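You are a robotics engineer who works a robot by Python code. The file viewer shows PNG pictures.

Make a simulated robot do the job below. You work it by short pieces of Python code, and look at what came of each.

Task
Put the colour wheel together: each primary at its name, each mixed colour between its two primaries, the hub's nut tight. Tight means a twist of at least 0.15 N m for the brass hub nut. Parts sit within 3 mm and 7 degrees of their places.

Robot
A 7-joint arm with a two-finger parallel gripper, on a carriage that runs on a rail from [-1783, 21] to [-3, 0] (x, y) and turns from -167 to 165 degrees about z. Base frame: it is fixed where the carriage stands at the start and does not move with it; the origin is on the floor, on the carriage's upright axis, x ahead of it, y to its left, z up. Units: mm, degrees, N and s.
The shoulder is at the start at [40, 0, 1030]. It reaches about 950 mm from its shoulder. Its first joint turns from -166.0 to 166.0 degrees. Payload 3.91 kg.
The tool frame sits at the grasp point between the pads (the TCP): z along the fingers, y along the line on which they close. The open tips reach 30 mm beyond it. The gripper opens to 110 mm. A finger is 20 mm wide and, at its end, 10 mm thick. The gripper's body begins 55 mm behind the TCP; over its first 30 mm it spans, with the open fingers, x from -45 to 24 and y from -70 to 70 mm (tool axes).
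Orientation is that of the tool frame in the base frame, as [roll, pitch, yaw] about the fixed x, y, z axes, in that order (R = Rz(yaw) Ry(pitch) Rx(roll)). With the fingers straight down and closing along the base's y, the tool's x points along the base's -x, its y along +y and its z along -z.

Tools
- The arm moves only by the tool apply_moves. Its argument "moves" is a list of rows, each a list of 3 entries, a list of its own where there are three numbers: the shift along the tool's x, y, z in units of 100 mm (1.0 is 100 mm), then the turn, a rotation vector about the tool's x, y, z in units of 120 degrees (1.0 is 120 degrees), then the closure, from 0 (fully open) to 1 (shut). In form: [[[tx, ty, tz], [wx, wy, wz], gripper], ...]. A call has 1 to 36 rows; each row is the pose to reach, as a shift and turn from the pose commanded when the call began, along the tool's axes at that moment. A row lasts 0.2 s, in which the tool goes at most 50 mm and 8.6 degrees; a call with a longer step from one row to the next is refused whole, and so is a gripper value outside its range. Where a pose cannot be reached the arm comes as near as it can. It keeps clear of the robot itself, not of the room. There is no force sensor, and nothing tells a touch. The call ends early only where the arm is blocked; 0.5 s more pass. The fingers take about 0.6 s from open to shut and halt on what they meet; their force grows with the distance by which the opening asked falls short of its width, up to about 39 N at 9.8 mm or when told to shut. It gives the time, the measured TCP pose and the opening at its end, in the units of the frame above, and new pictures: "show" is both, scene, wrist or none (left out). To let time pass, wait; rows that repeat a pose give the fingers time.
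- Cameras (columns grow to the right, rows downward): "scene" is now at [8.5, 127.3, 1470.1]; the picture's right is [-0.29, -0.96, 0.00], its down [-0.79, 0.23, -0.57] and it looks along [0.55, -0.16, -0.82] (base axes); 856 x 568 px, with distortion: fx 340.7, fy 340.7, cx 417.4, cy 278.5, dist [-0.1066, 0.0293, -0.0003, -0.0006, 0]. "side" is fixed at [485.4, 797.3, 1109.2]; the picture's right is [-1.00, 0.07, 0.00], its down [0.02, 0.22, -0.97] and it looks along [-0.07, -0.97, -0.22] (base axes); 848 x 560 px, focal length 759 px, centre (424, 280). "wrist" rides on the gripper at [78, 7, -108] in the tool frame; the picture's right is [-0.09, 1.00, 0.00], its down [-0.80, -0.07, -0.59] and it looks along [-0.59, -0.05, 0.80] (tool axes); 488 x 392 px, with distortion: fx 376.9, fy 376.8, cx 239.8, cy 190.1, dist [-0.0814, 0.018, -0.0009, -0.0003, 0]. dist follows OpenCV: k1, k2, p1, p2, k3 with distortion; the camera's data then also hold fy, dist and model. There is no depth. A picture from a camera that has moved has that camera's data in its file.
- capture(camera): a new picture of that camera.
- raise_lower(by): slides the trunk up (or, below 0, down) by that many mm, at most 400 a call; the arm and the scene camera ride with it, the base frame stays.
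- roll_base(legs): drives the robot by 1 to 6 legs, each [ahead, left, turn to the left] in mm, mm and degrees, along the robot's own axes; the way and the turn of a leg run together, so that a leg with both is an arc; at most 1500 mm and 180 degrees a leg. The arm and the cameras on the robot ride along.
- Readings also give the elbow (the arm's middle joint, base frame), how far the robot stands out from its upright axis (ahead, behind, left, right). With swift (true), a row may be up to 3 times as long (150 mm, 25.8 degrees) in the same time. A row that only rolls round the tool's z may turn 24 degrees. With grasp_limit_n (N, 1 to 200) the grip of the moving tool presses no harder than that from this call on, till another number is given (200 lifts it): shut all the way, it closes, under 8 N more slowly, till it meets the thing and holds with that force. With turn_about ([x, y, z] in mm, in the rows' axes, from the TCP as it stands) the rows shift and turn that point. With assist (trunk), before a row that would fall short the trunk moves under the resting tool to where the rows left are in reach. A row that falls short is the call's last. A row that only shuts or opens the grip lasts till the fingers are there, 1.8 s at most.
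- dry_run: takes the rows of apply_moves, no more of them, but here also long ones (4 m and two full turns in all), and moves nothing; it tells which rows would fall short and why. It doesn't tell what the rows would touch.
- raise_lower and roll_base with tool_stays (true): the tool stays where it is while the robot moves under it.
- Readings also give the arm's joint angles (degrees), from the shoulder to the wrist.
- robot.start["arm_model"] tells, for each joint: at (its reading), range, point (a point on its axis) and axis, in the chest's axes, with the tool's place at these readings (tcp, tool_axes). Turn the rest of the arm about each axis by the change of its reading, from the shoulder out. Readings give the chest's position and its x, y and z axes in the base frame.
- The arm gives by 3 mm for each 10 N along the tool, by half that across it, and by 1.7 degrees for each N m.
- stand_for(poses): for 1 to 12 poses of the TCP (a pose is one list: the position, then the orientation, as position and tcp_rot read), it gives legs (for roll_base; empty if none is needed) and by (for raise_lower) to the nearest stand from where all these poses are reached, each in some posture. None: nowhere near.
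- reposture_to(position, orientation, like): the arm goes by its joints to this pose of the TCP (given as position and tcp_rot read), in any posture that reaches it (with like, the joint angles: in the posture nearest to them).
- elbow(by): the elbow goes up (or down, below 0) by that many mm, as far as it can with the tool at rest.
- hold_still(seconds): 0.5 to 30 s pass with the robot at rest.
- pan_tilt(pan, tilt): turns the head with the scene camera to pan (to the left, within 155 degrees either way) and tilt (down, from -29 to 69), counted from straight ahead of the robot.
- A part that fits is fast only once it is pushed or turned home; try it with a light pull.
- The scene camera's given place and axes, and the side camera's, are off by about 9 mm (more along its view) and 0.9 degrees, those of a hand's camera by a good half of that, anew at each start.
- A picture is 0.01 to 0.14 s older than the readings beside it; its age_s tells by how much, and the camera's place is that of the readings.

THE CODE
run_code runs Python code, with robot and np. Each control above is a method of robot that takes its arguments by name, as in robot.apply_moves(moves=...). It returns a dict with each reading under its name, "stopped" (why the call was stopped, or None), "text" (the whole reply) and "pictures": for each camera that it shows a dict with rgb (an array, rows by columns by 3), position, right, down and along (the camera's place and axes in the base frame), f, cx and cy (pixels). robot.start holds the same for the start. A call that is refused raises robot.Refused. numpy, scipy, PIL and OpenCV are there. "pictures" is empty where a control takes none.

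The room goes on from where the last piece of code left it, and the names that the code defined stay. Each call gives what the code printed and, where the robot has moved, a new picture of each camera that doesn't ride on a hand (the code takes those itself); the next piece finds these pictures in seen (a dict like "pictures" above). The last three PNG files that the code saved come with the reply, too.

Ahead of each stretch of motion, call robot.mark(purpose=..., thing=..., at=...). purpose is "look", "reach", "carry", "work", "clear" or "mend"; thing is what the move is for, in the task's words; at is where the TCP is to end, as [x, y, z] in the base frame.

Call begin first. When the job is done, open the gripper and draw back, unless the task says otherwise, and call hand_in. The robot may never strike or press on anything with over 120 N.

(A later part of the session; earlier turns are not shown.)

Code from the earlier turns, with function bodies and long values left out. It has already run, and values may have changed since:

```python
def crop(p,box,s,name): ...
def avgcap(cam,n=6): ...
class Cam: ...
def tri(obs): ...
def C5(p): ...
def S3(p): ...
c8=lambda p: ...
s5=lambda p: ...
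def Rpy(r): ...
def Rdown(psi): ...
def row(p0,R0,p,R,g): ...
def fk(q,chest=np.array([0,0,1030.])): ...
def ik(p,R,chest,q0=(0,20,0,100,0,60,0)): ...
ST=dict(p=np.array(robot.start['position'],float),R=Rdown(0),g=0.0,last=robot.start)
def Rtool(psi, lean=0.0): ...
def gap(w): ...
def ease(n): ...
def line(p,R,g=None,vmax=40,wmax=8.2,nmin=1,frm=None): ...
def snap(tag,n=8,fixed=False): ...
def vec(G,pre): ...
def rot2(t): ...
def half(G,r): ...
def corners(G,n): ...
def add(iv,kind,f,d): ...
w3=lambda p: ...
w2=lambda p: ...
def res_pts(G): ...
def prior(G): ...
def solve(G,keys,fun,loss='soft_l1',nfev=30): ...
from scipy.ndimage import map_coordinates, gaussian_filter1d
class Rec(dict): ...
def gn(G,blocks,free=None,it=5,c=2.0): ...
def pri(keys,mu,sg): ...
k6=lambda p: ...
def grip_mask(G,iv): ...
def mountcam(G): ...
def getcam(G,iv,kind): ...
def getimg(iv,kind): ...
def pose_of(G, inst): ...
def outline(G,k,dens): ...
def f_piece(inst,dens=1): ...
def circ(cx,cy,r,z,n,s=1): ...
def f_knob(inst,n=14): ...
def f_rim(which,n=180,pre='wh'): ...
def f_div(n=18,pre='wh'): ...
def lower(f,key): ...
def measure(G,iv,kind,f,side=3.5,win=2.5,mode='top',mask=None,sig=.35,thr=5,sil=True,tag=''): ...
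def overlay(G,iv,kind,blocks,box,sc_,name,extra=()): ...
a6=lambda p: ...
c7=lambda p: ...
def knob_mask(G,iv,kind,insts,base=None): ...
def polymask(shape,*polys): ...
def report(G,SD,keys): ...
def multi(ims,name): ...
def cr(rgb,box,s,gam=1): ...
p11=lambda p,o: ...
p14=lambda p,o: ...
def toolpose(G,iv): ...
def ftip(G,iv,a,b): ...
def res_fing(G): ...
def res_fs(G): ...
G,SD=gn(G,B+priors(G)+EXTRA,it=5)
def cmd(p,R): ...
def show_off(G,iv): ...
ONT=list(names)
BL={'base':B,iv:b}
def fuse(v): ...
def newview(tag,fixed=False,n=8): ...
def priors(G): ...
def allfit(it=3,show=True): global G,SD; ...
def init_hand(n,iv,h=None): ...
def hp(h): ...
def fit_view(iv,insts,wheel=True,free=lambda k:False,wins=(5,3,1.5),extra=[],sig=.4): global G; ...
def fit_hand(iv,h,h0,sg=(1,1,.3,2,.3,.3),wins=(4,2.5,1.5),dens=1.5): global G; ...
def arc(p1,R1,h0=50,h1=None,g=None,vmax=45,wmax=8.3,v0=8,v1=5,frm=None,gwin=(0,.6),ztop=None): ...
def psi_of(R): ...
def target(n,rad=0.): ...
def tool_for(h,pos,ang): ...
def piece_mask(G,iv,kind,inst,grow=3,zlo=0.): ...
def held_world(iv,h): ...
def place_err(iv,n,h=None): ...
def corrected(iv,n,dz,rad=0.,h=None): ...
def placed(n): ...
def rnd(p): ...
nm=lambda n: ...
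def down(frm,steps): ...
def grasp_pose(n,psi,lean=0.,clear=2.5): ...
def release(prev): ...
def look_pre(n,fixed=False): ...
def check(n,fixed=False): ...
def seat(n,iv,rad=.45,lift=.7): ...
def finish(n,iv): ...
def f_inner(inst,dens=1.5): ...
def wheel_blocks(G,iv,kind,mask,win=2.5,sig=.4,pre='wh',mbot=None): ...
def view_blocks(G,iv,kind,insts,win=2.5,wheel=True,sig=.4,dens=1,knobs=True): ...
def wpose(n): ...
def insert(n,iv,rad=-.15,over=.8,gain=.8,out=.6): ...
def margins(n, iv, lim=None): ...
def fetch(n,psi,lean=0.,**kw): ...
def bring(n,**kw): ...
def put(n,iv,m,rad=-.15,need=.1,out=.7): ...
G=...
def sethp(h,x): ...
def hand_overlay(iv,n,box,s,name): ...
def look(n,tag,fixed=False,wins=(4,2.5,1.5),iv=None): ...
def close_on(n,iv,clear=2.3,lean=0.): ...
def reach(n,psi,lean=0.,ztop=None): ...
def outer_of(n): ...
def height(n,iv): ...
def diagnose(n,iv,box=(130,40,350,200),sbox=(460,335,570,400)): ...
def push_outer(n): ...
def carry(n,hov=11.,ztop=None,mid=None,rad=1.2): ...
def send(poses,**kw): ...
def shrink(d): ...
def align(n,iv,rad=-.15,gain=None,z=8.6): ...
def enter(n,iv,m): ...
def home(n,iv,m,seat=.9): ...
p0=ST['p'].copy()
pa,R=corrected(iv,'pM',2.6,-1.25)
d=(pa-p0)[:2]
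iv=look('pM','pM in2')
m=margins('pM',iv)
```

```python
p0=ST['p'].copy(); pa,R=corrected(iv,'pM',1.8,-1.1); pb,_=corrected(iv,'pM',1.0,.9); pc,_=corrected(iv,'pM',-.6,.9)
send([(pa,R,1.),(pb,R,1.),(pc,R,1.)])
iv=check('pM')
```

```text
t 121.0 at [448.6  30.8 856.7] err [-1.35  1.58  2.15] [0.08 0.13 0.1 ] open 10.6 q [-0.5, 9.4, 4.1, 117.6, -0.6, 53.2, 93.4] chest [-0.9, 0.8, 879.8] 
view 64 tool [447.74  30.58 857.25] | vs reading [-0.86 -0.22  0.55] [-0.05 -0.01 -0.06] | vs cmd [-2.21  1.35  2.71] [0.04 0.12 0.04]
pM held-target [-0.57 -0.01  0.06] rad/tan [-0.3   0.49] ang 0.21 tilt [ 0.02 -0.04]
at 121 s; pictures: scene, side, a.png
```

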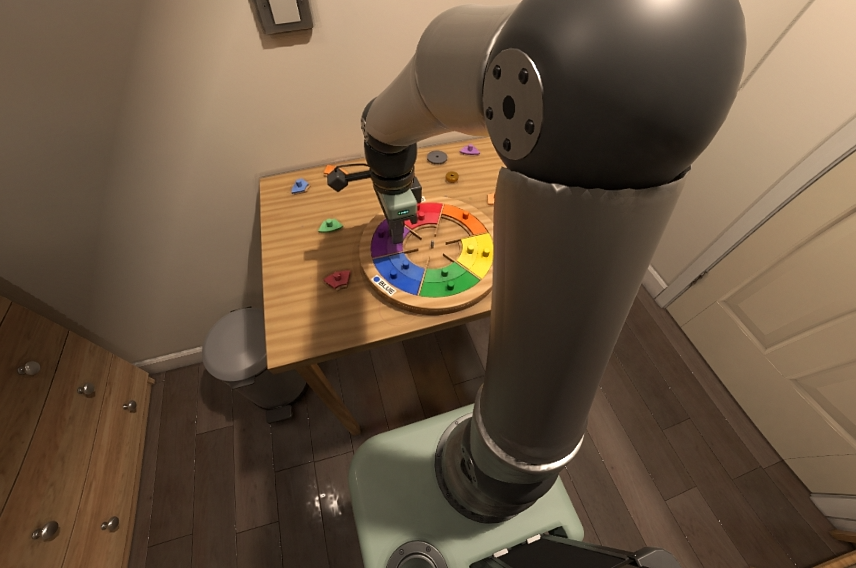

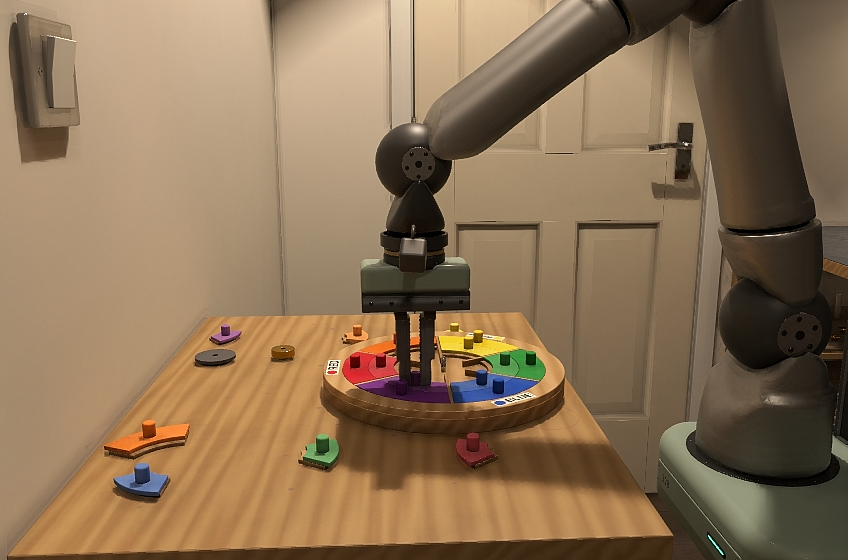

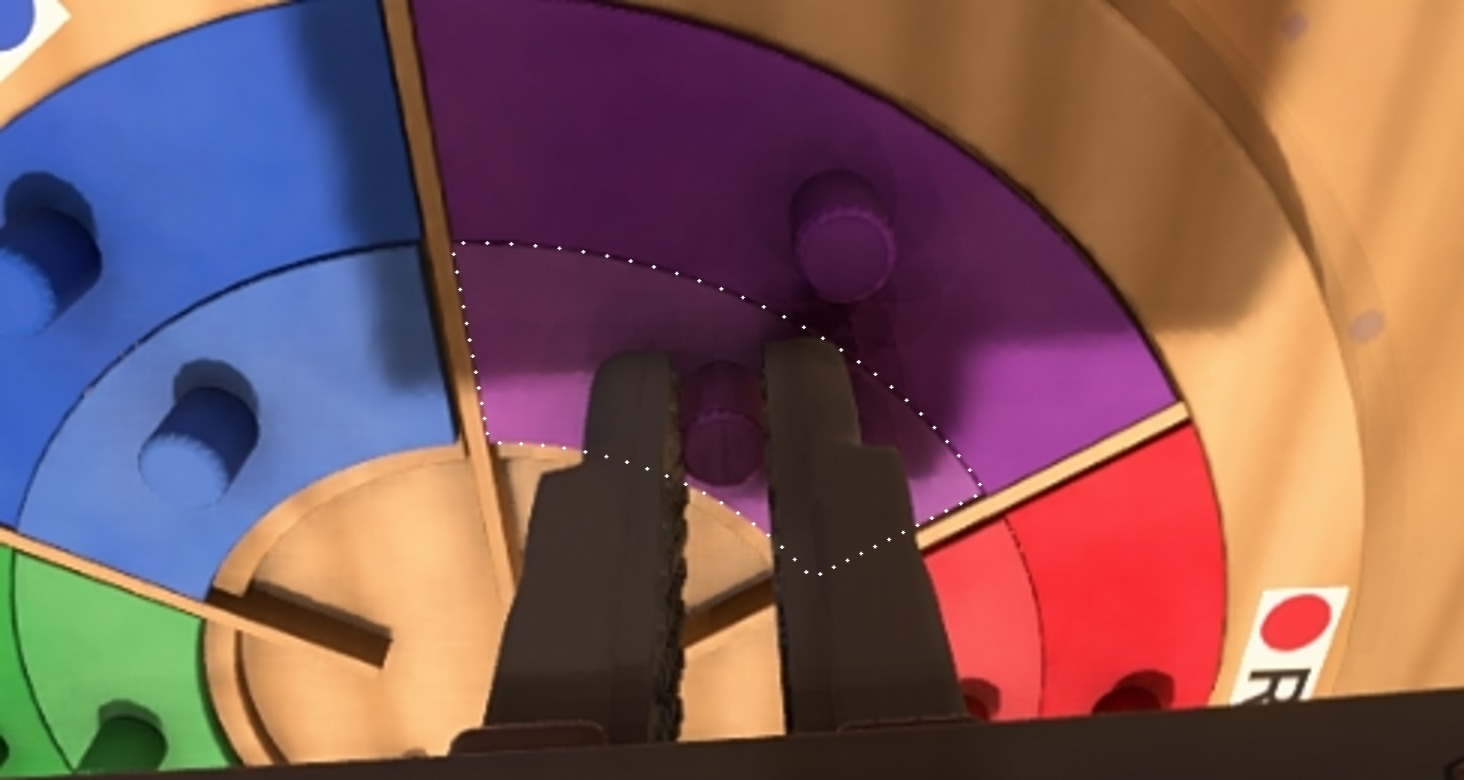

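```python
allfit(2)
cs=getcam(G,0,'S'); cc=getcam(G,0,'C')
for a,b in [((147,165),(130,68)),((490,124),(353,128)),((545,445),(398,627)),((242,240),(276,185)),((462,413),(375,540)),((235,340),(200,357))]:
    print(tri([(cc,c8(a)),(cs,s5(b))]))
print('table corners',cc.onz(C5((47,290)),G['zt']),cc.onz(C5((1123,65)),G['zt']),getcam(G,1,'W').onz(w3((208,638)),G['zt']),cs.onz(np.array([8.,558]),G['zt']))
def hull_tool():
    X=[[x,y,z] for x in (-25,25) for y in (-70,70) for z in (-55,-100)]+[[-46,y,z] for y in (-20,20) for z in (-55,-100)]
    for z in (-100,-150,-205): X+=[[45*np.cos(a),45*np.sin(a),z] for a in np.arange(12)*np.pi/6]
    X+=[[105,y,z] for y in (-15,30) for z in (-100,-140)]
    return np.array(X,float)
def wall_gap(path):
    X=np.vstack([hull_tool()@R.T+p for p,R,g in path]); sw=X[(X[:,2]>1060)]
    return 'max x %.0f'%X[:,0].max()+(', above z 1060: %.0f'%sw[:,0].max() if len(sw) else '')
for psi,lean in ((-20,0),(-20,12),(-20,15)):
    pt,Rt=grasp_pose('oM',psi,lean); path=arc(pt+(0,0,12),Rt,ztop=895)+[(pt,Rt,0)]; print(psi,lean,pt,wall_gap(path))
print([(n,[round(G[n+a],1) for a in 'xyt'],[round(float(SD[n+a]),2) for a in 'xyt']) for n in ONT])
```

```text
zt=799.41(0.38) H=7.68(0.06) hk=13.30(0.04) rk=5.71(0.02) g=2.21(0.08) Or1=86.57(0.16) Or2=115.80(0.17) Mr1=56.62(0.17) Mr2=85.96(0.17) Ir1=26.71(0.17) Ir2=55.98(0.17) Ork=101.35(0.17) Mrk=71.25(0.18) Irk=41.47(0.18) whx=411.87(0.08) why=-30.07(0.08) wht=-0.71(0.03) Rin=116.42(0.06) Rout=137.50(0.07) hf=17.91(0.05) hr=7.57(0.06) hd=7.72(0.06) wd=1.37(0.01)
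W [-1.82  2.19  2.88 -0.14  0.56 -0.18]
(array([ 750.9,  173.8, 1184.7]), [array([0.14, 0.26]), array([-0.36, -0.64])])
(array([ 748.52,   91.76, 1183.65]), [array([-0.1 , -0.23]), array([0.28, 0.49])])
(array([ 748.83,   93.78, 1099.84]), [array([0.08, 0.22]), array([-0.32, -0.47])])
(array([ 737.9 ,  156.12, 1169.26]), [array([0.1 , 0.21]), array([-0.29, -0.5 ])])
(array([ 743.94,  113.45, 1114.73]), [array([0.07, 0.17]), array([-0.24, -0.36])])
(array([ 748.38,  164.93, 1141.91]), [array([-0.09, -0.19]), array([0.28, 0.45])])
table corners [752.73 289.28 799.41] [ 751.56 -356.16  799.41] [ 749.37 -357.14  799.41] [753.58 294.68 799.41]
-20 0 [707.19 104.39 839.59] max x 757, above z 1060: 751
-20 12 [702.13 106.23 841.02] max x 741, above z 1060: 706
-20 15 [700.9  106.68 841.16] max x 736, above z 1060: 694
[('oM', [707.2, 104.4, -55.2], [0.26, 0.24, 0.22]), ('rI', [401.1, 155.0, 6.9], [0.13, 0.13, 0.1]), ('pI', [697.5, -230.1, 156.0], [0.3, 0.31, 0.85]), ('bI', [687.1, 196.9, 58.6], [0.24, 0.25, 0.43]), ('gI', [539.1, 148.1, 178.6], [0.15, 0.15, 0.17]), ('yI', [379.8, -215.2, 184.5], [0.14, 0.13, 0.12]), ('oI', [514.6, -216.0, 187.6], [0.15, 0.14, 0.16])]
at 121 s; pictures: none, as the robot has not moved
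```

```python
import inspect
_measure=measure
def measure(G,iv,kind,f,side=3.5,win=2.5,mode='top',mask=None,sig=.35,thr=5,sil=True,tag=''):
    c=getcam(G,iv,kind); im=getimg(iv,kind).astype(float); P,N=f(G)
    up=np.array([0,0,1.])
    if kind=='H':
        up=np.linalg.svd(N)[2][2]; up=up*-np.sign(up[2])
    T=np.cross(up,N)
    u=c.proj(P); t2=c.proj(P+.2*T)-u; t2/=np.linalg.norm(t2,axis=1)[:,None]
    n2=np.c_[t2[:,1],-t2[:,0]]; n2*=np.sign(((c.proj(P+.2*N)-u)*n2).sum(1))[:,None]
    sw=((c.proj(P-up*side)-u)*n2).sum(1); q=(P-c.t)@c.R
    ok=(q[:,2]>20)&(np.hypot(q[:,0],q[:,1])/q[:,2]<1.4)&(u[:,0]>4)&(u[:,1]>4)&(u[:,0]<im.shape[1]-5)&(u[:,1]<im.shape[0]-5)
    if mask is not None:
        ui=np.clip(np.round(np.nan_to_num(u)).astype(int),0,[im.shape[1]-1,im.shape[0]-1]); ok&=~mask[ui[:,1],ui[:,0]]
    s=np.arange(-win-1.5,win+1.51,.25); M=np.zeros_like(u); W=np.zeros(len(u))
    for i in np.where(ok)[0]:
        pts=u[i]+s[:,None,None]*n2[i]+np.array([-1,0,1.])[None,:,None]*t2[i]
        pr=np.stack([map_coordinates(im[...,ch],[pts[...,1],pts[...,0]],order=1,mode='nearest').mean(1) for ch in range(3)],1)
        d=gaussian_filter1d(pr,2,axis=0,order=1,mode='nearest')*4; dl=d@[.3,.59,.11]; w=1.
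        if mode=='bot':
            if sw[i]<2: continue
            gm=dl
        elif mode=='any': gm=np.linalg.norm(d,axis=1)/1.5
        elif sw[i]>.6:
            gm=-dl; w=1. if sw[i]>1.8 else .4
        elif sil:
            gm=np.linalg.norm(d,axis=1)/1.5 if sil==True else np.abs(dl); w=1. if sw[i]<-.2 else .4
            if sil!=True: w*=.5
        else: continue
        pk=[j for j in range(1,len(s)-1) if gm[j]>=gm[j-1] and gm[j]>gm[j+1] and abs(s[j])<=win and gm[j]>thr]
        if not pk: continue
        j=max(pk,key=lambda j:gm[j]*np.exp(-.5*(s[j]/(win*.8))**2))
        off=s[j]+.25*.5*(gm[j-1]-gm[j+1])/(gm[j-1]-2*gm[j]+gm[j+1])
        M[i]=u[i]+off*n2[i]; W[i]=w/sig
    ii=np.where(W>0)[0]
    if len(ii)==0: return None
    M,W,n2=M[ii],W[ii],n2[ii]
    def b(G): return ((getcam(G,iv,kind).proj(f(G)[0][ii])-M)*n2).sum(1)*W
    b.M,b.W,b.iv,b.kind,b.f,b.ii,b.tag,b.sw=M,W,iv,kind,f,ii,tag,sw[ii]
    return b
finish('pM',iv); push_outer('pM')
OFF=dict(p=np.array([-1.8,2.0,.7]),r=np.array([0,.1,.1]))
reach('oM',-20,15)
iv=look_pre('oM')
print(toolpose(G,iv)[1]-grasp_pose('oM',-20,15)[0])
```

```text
t 121.6 at [448.   33.3 856.4] err [-1.95  4.08  1.85] [-0.02  0.23  0.1 ] open 24.5 q [-0.6, 9.5, 4.1, 117.7, -0.7, 53.0, 93.6] chest [-0.7, 0.8, 879.8] 
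t 124.8 at [700.2 106.2 842.6] err [-2.5   1.52  2.14] [ 0.07  0.29 -0.2 ] open 24.5 q [-3.0, 41.5, 14.5, 71.9, -21.4, 56.5, 43.4] chest [-0.1, -0.7, 880.8] 
view 65 tool [700.33 105.94 841.24] | vs reading [ 0.13 -0.26 -1.36] [0.04 0.04 0.04] | vs cmd [-2.37  1.26  0.78] [ 0.11  0.33 -0.16]
in tool [ -0.69   0.99 -42.64 -35.88   0.09  14.75]
[-0.59 -0.82  0.08]
at 125 s; pictures: scene, side, a.png
```

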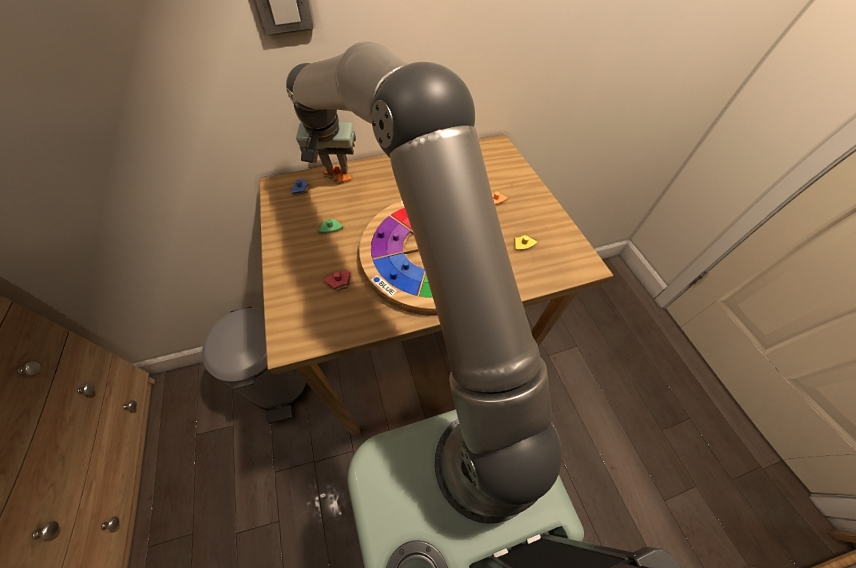

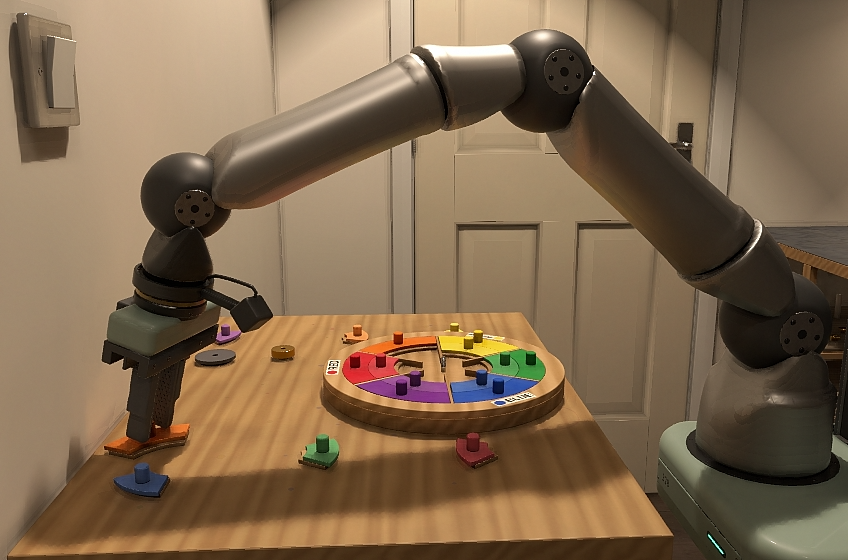

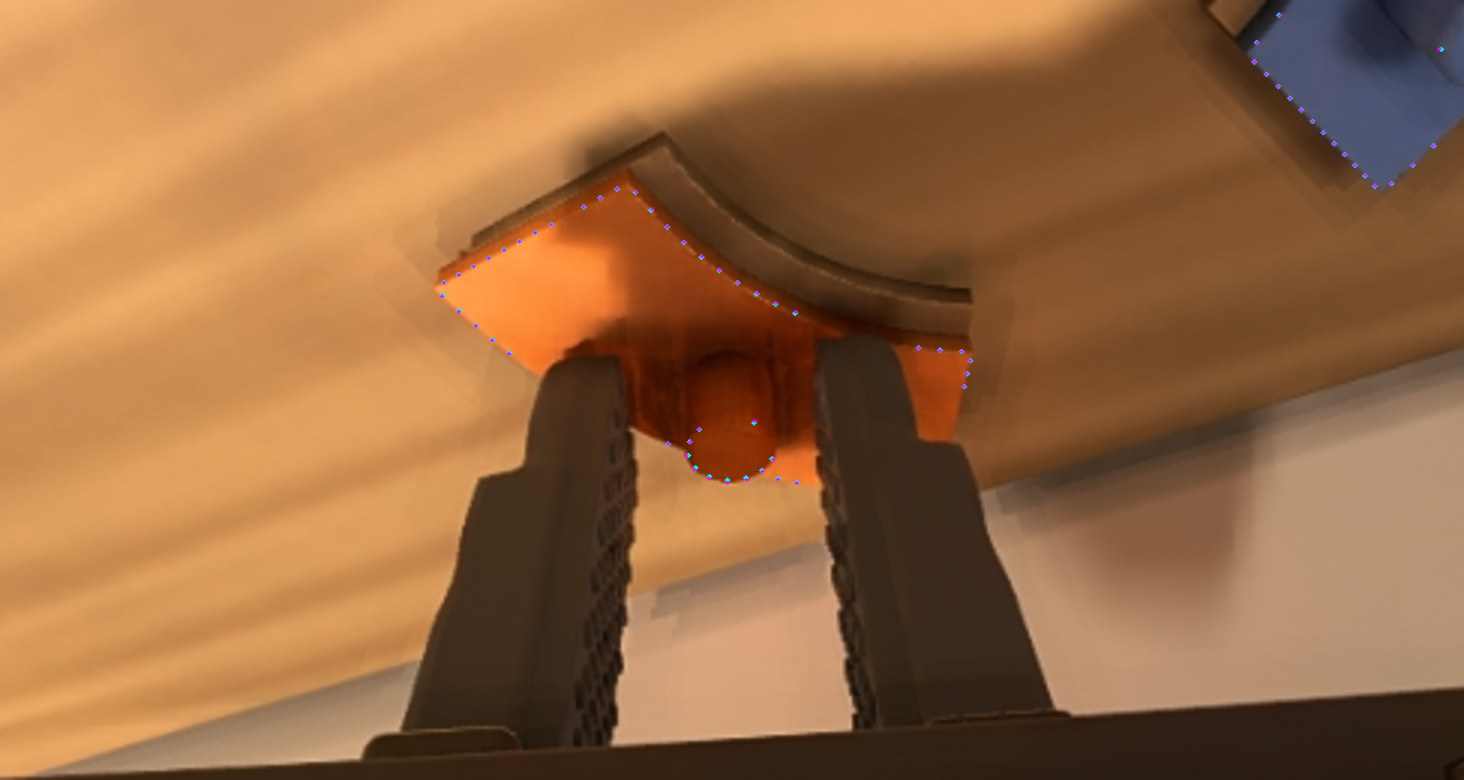

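```python
iv=close_on('oM',iv,lean=15); assert 9<ST['last']['opening']<13
iv,m=bring('oM',rad=1.0)
```

```text
t 125.6 at [700.2 106.2 842.7] err [-2.5   1.52  2.24] [ 0.07  0.29 -0.2 ] open 10.6 q [-3.0, 41.5, 14.5, 71.9, -21.3, 56.4, 43.4] chest [-0.1, -0.7, 880.8] 
view 66 tool [700.21 105.89 841.4 ] | vs reading [ 0.01 -0.31 -1.3 ] [ 0.13 -0.01  0.04] | vs cmd [-2.49  1.21  0.94] [ 0.2   0.27 -0.16]
expected [ -0.54  -0.06 -42.84 -35.64  -0.01  14.77]
oMh [ -0.6    0.01 -42.74 -34.88  -0.62  14.62] sd [0.06 0.04 0.11 0.11 0.12 0.18] rms px 0.28 67
carry to [440.77 -90.33 870.24] psi -25.75855161859053
t 128.7 at [439.7 -89.4 871.3] err [-2.57  2.63  2.26] [ 0.11 -0.05  0.11] open 10.6 q [22.0, 1.9, 11.0, 125.7, -5.4, 38.1, 18.6] chest [0.6, 0.1, 880.4] 
view 67 tool [440.1  -89.44 870.33] | vs reading [ 0.4  -0.04 -0.97] [-0.05 -0.18  0.01] | vs cmd [-2.17  2.6   1.29] [ 0.06 -0.23  0.12]
in-hand edge residual px: median 0.30  80% 0.61  n 66
oM held-target [ 0.07  0.08 11.13] rad/tan [-0.04  0.1 ] ang 0.07 tilt [-0.33 -0.06]
placed rad/tan/ang: {'rM': [0.6, -0.5, -0.2], 'yM': [0.3, 0.1, -0.1], 'pM': [-0.2, 0.3, 0.1]}
clearances outer,+,- [-0.34  0.73  0.89]
at 129 s; pictures: scene, side, b.png, a.png
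```

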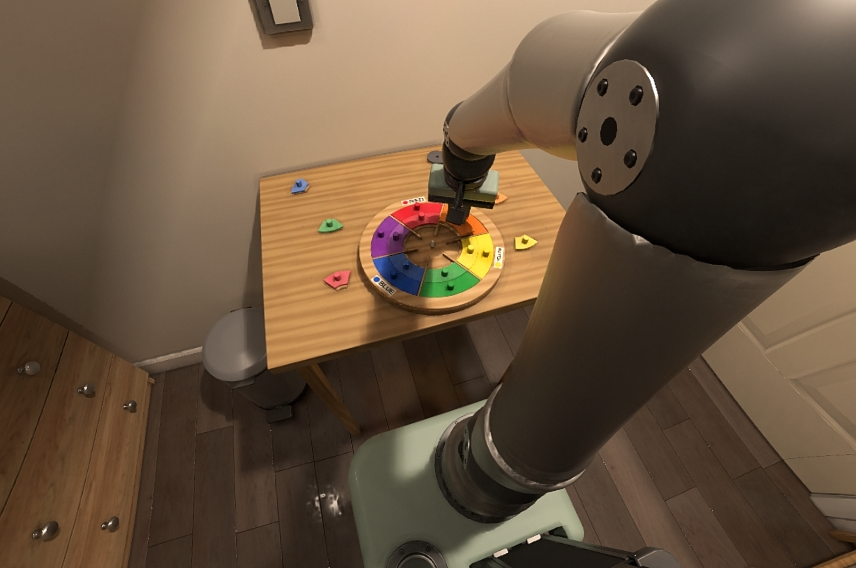

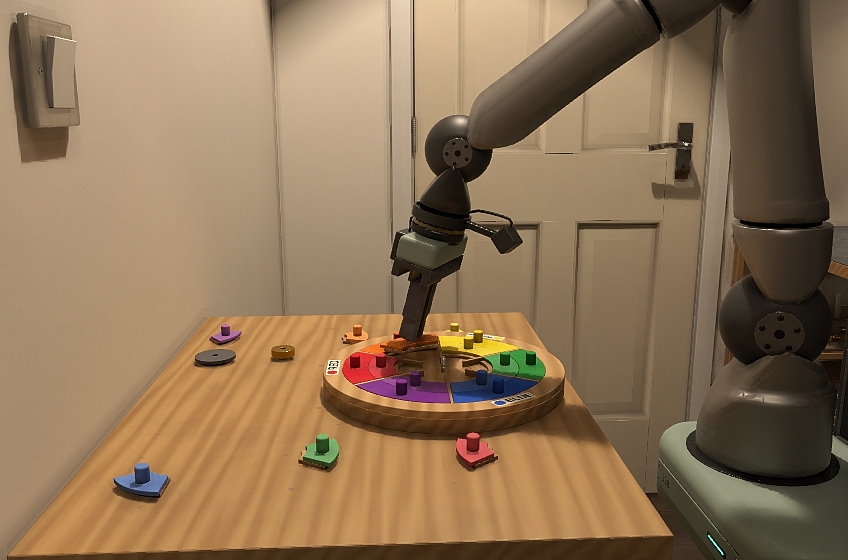

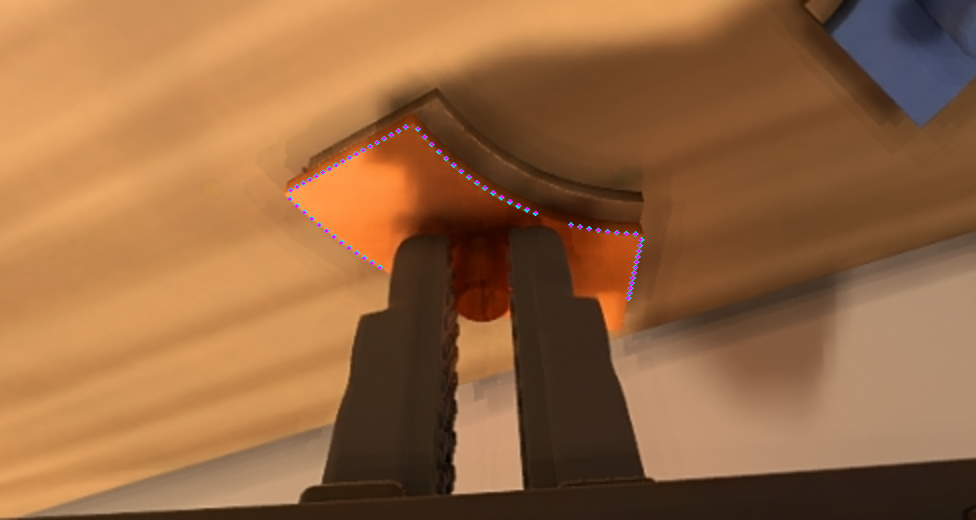

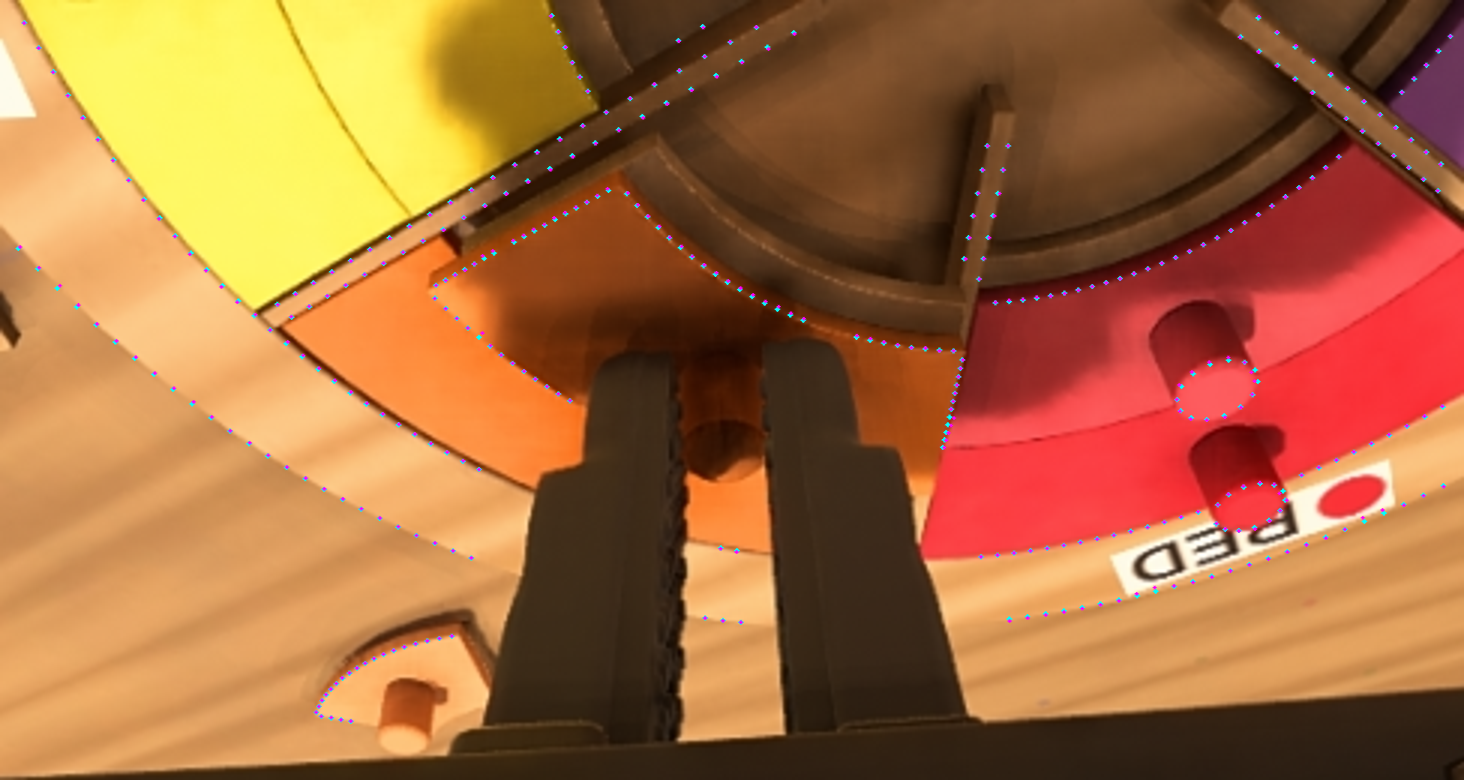

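```python
iv,m=enter('oM',iv,m)
```

```text
t 129.7 at [439.4 -88.5 862.9] err [-2.75  3.41 -0.21] [ 0.11 -0.05  0.18] open 10.6 q [21.9, 2.5, 11.0, 126.3, -5.7, 36.9, 18.9] chest [0.6, 0.1, 880.4] 
view 68 tool [439.85 -89.42 863.11] | vs reading [ 0.45 -0.92  0.21] [-0.04 -0.19  0.04] | vs cmd [-2.3   2.49  0.01] [ 0.07 -0.24  0.23]
in-hand edge residual px: median 0.13  80% 0.35  n 67
oM held-target [-0.18  0.1   3.91] rad/tan [-0.18 -0.1 ] ang 0.10 tilt [-0.34 -0.07]
placed rad/tan/ang: {'rM': [0.6, -0.7, -0.4], 'yM': [0.3, 0.1, -0.1], 'pM': [-0.3, 0.3, 0.0]}
clearances outer,+,- [-0.32  0.82  0.64]
at 130 s; pictures: scene, side, a.png
```

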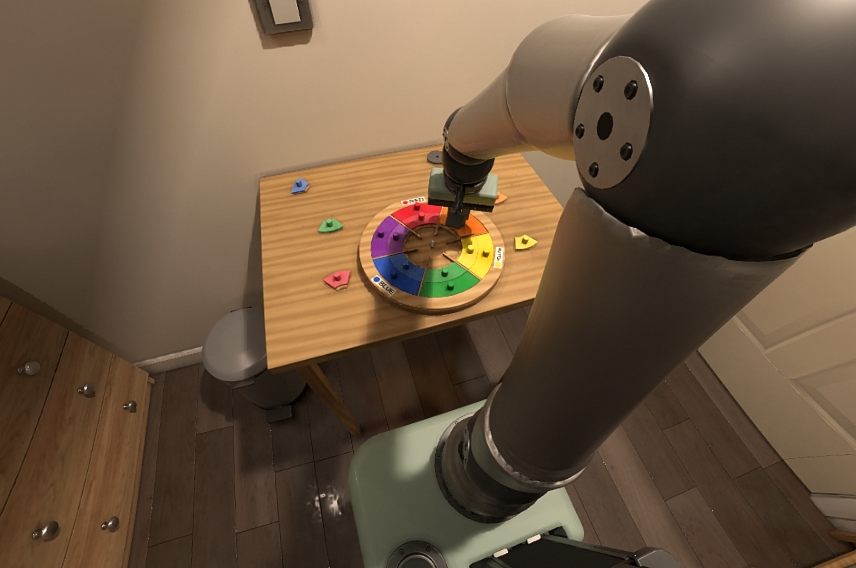

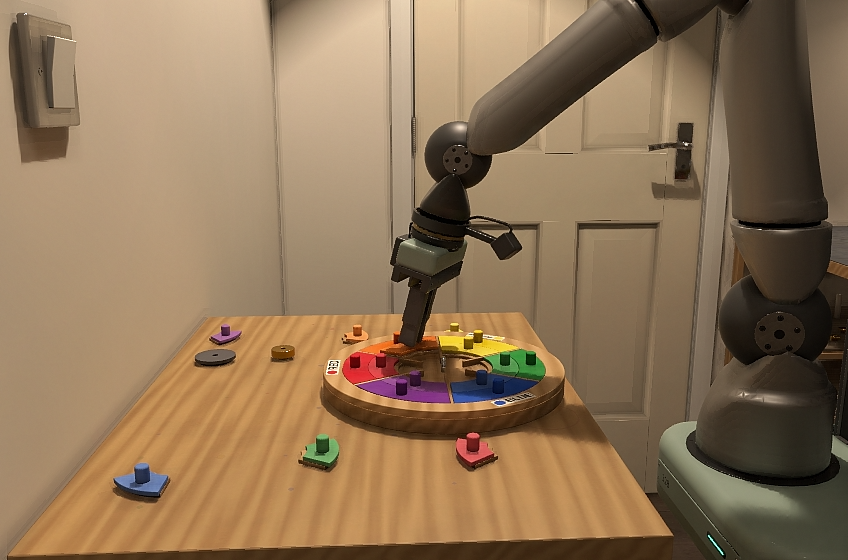

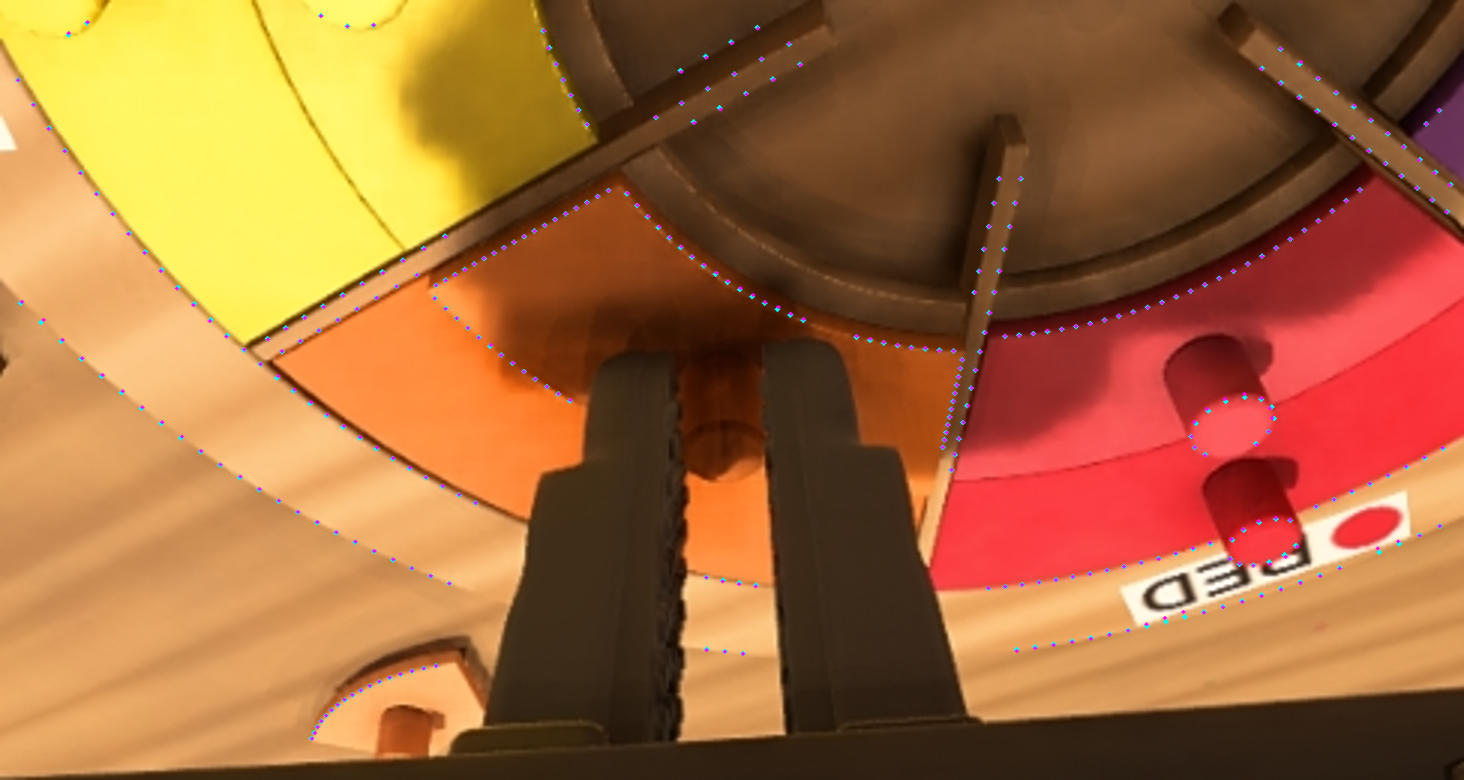

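```python
iv=home('oM',iv,m)
```

```text
t 129.9 at [439.4 -88.6 862.9] err [-2.64  3.   -0.21] [ 0.11 -0.27  0.31] open 10.6 q [21.9, 2.5, 11.0, 126.3, -5.7, 36.9, 18.9] chest [0.6, 0.1, 880.4] 
view 69 tool [439.84 -89.57 863.1 ] | vs reading [ 0.44 -0.97  0.2 ] [-0.03 -0.01  0.  ] | vs cmd [-2.2   2.02 -0.01] [ 0.08 -0.28  0.31]
in-hand edge residual px: median 0.13  80% 0.32  n 67
oM held-target [-0.15 -0.04  3.9 ] rad/tan [-0.04 -0.15] ang 0.09 tilt [-0.38 -0.09]
placed rad/tan/ang: {'rM': [0.6, -0.8, -0.4], 'yM': [0.3, 0.2, -0.1], 'pM': [-0.3, 0.3, 0.0]}
clearances outer,+,- [-0.46  0.94  0.67]
t 130.6 at [440.1 -88.7 864.8] err [-1.82  2.51  1.69] [ 0.02 -0.   -0.25] open 10.6 q [21.7, 2.4, 11.0, 126.2, -6.0, 37.1, 19.9] chest [0.6, 0.1, 880.4] 
view 70 tool [440.04 -88.53 864.17] | vs reading [-0.06  0.17 -0.63] [ 0.02 -0.25  0.08] | vs cmd [-1.87  2.69  1.06] [ 0.05 -0.25 -0.17]
in-hand edge residual px: median 0.15  80% 0.38  n 67
oM held-target [-0.    0.91  4.97] rad/tan [-0.8   0.45] ang -0.48 tilt [-0.35 -0.05]
placed rad/tan/ang: {'rM': [0.6, -0.8, -0.5], 'yM': [0.3, 0.1, -0.1], 'pM': [-0.4, 0.3, -0.0]}
clearances outer,+,- [0.65 0.04 0.63]
t 131.6 at [440.4 -90.8 861.1] err [-2.14  2.04  3.56] [ 0.07 -0.14 -0.21] open 10.6 q [21.9, 2.8, 10.9, 126.5, -5.8, 36.4, 19.0] chest [0.6, 0.1, 880.4] 
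view 71 tool [439.99 -90.46 860.19] | vs reading [-0.41  0.34 -0.91] [ 0.03 -0.1   0.08] | vs cmd [-2.56  2.38  2.65] [ 0.1  -0.24 -0.13]
oM held-target [-0.04 -0.92  0.98] rad/tan [ 0.78 -0.49] ang 0.04 tilt [-0.34 -0.1 ]
height 0.98
at 132 s; pictures: scene, side, a.png
```

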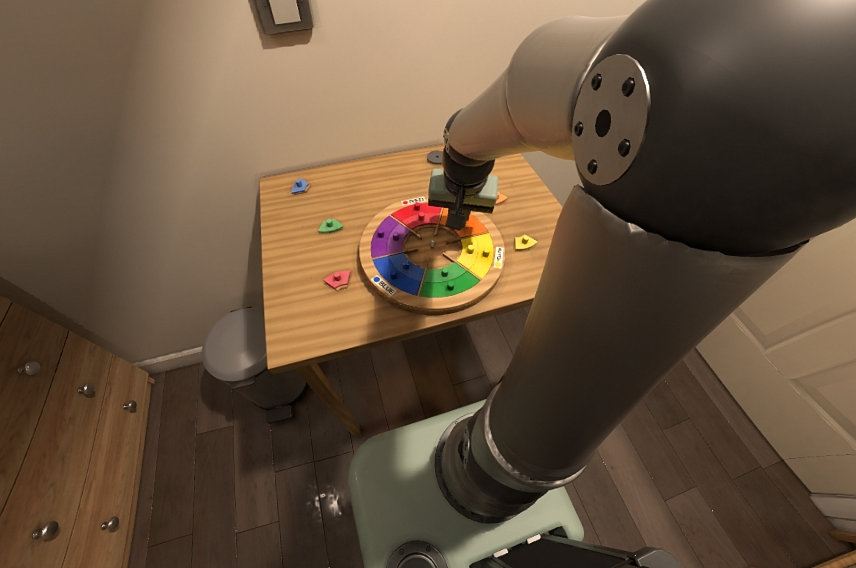

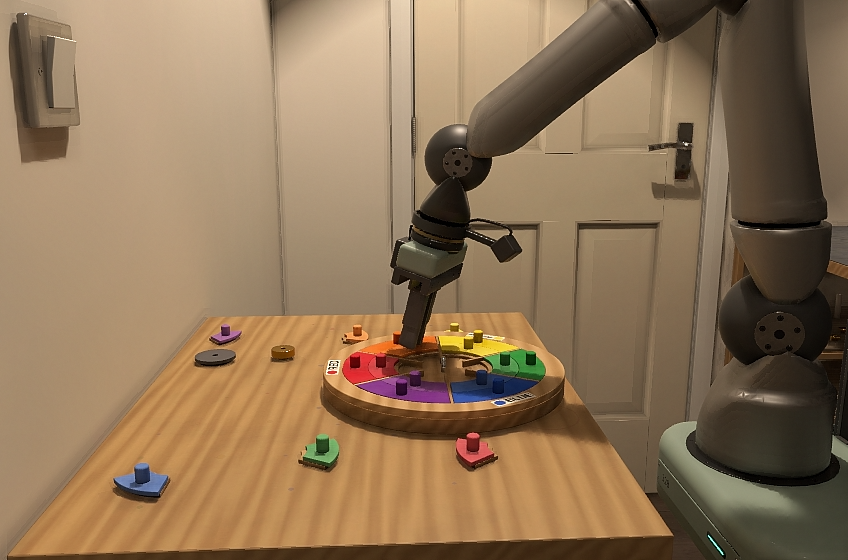

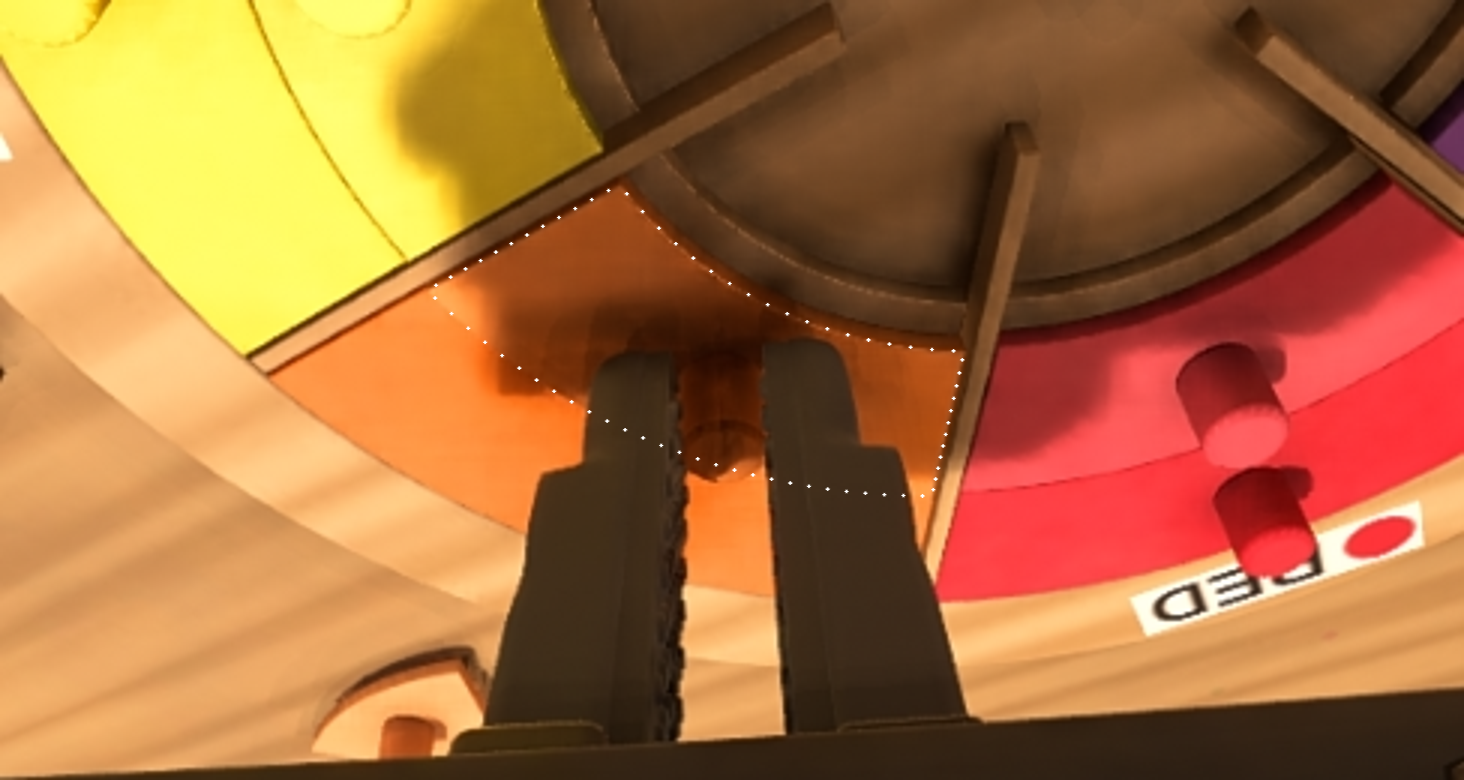

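```python
finish('oM',iv); push_outer('oM')
OFF=dict(p=np.array([-1.6,2.0,1.2]),r=np.array([0,.1,.05]))
OFFW=dict(p=np.array([-1.6,2.1,1.1]),r=np.array([0,.05,.05]))
fetch('oI',-25)
iv,m=bring('oI',rad=1.0)
```

```text
t 132.1 at [440.3 -90.9 861.1] err [-2.24  1.94  3.56] [ 0.16 -0.18 -0.18] open 24.4 q [21.9, 2.8, 10.9, 126.5, -5.8, 36.4, 19.0] chest [0.6, 0.1, 880.4] 
t 134.4 at [ 516.7 -215.2  837.8] err [ 0.48  2.81 -0.59] [ 0.1  -0.17 -0.05] open 24.4 q [30.1, 25.8, 7.3, 97.2, -3.6, 57.1, 3.6] chest [0.3, 0.2, 880.8] 
view 72 tool [ 515.31 -215.47  838.01] | vs reading [-1.39 -0.27  0.21] [-0.02  0.13  0.13] | vs cmd [-0.91  2.54 -0.38] [ 0.08 -0.03  0.08]
in tool [  -0.59   -0.72  -38.59 -147.37   -0.13    0.09]
t 135.0 at [ 516.7 -215.2  837.9] err [ 0.48  2.81 -0.49] [ 0.1  -0.17 -0.05] open 10.4 q [30.1, 25.7, 7.3, 97.2, -3.6, 57.1, 3.6] chest [0.3, 0.1, 880.8] 
view 73 tool [ 515.61 -215.    837.18] | vs reading [-1.09  0.2  -0.72] [0.04 0.11 0.12] | vs cmd [-0.61  3.01 -1.22] [ 0.13 -0.06  0.07]
expected [  -1.83   -0.15  -37.76 -147.34   -0.19    0.09]
oIh [  -1.86   -0.14  -37.76 -147.41   -0.21    0.07] sd [0.08 0.06 0.14 0.23 0.2  0.18] rms px 0.31 27
carry to [432.71 -65.28 866.08] psi 86.69633060264029
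t 139.1 at [432.6 -65.5 867.6] err [-1.71  1.88  2.62] [ 0.03  0.04 -0.15] open 10.4 q [33.3, 7.9, 25.8, 118.9, -4.1, 54.2, -91.8] chest [0.3, 0.1, 880.8] 
view 74 tool [432.66 -64.41 866.45] | vs reading [ 0.06  1.09 -1.15] [ 0.04 -0.07 -0.01] | vs cmd [-1.65  2.96  1.47] [ 0.07 -0.02 -0.15]
in-hand edge residual px: median 0.50  80% 0.60  n 29
oI held-target [ 0.48  0.04 11.37] rad/tan [0.2  0.44] ang -0.20 tilt [-0.07 -0.07]
placed rad/tan/ang: {'gM': [0.0, -0.1, 0.6], 'yM': [0.7, 0.5, 0.2], 'bM': [0.5, 0.7, -0.0], 'oM': [0.5, -0.6, 0.2]}
clearances outer,+,- [0.23 0.55 1.26]
at 139 s; pictures: scene, side, b.png, a.png
```

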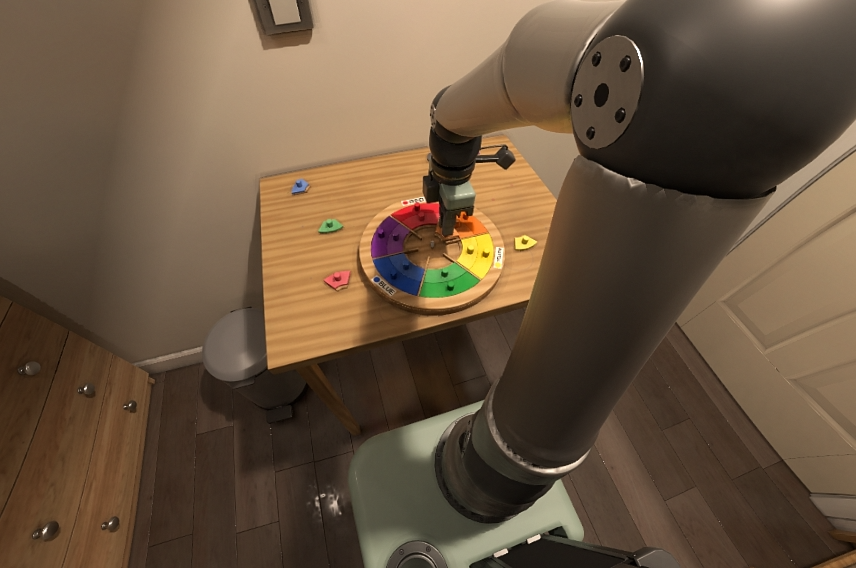

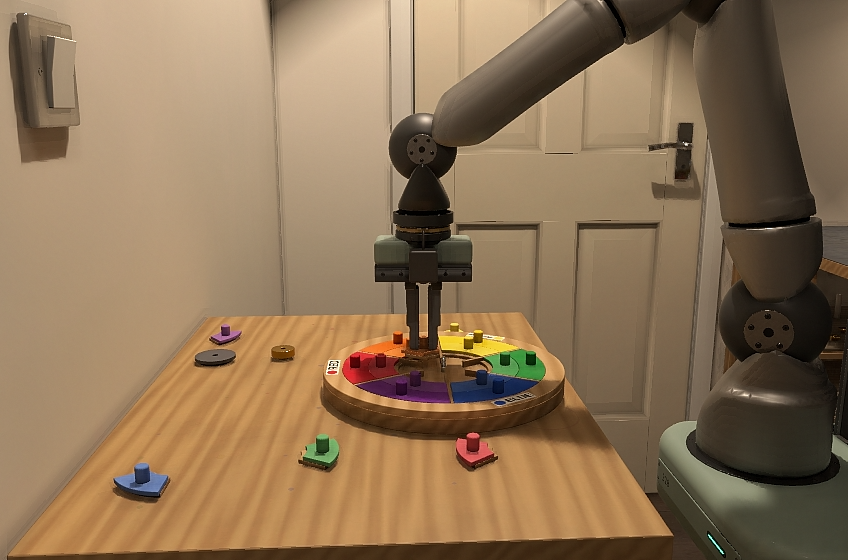

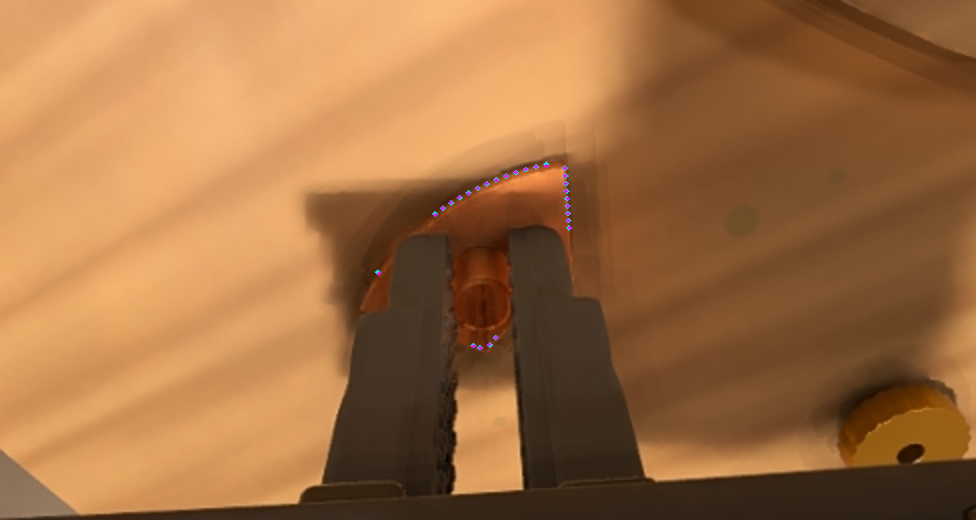

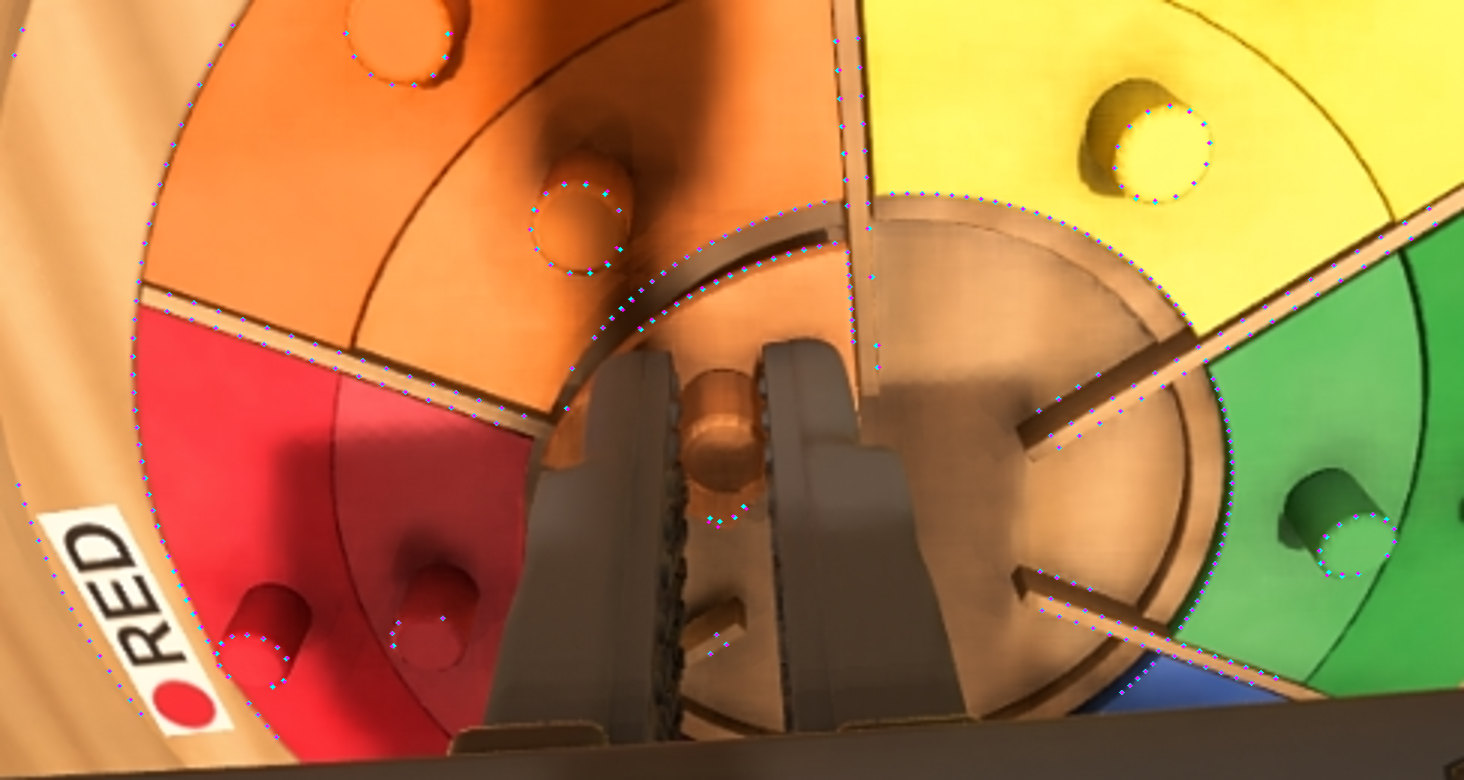

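```python
h0=init_hand('oI',72); print(h0); h0[1]=-.03; sethp('oIh',h0)
bh=fit_hand(73,'oIh',h0,sg=(1,.1,.1,2,.15,.15),wins=(2.5,1.5),dens=2); A=hp('oIh')
hand_overlay(73,'oI',(170,65,305,185),8,'b.png')
sethp('oIh',h0); bh=fit_hand(74,'oIh',h0,sg=(1,.1,.1,2,.15,.15),wins=(2.5,1.5),dens=2)
hand_overlay(74,'oI',(170,65,305,185),8,'a.png')
overlay(G,72,'W',BL[72],(160,65,320,185),8,'c.png')
```

```text
[  -0.59   -0.72  -38.59 -147.37   -0.13    0.09]
oIh [  -0.64   -0.21  -38.58 -148.23   -0.14    0.05] sd [0.06 0.05 0.1  0.2  0.15 0.14] rms px 0.33 33
oIh [  -0.44   -0.09  -38.57 -147.66   -0.14    0.04] sd [0.06 0.05 0.1  0.19 0.15 0.14] rms px 0.38 34
at 139 s; pictures: b.png, a.png, c.png
```

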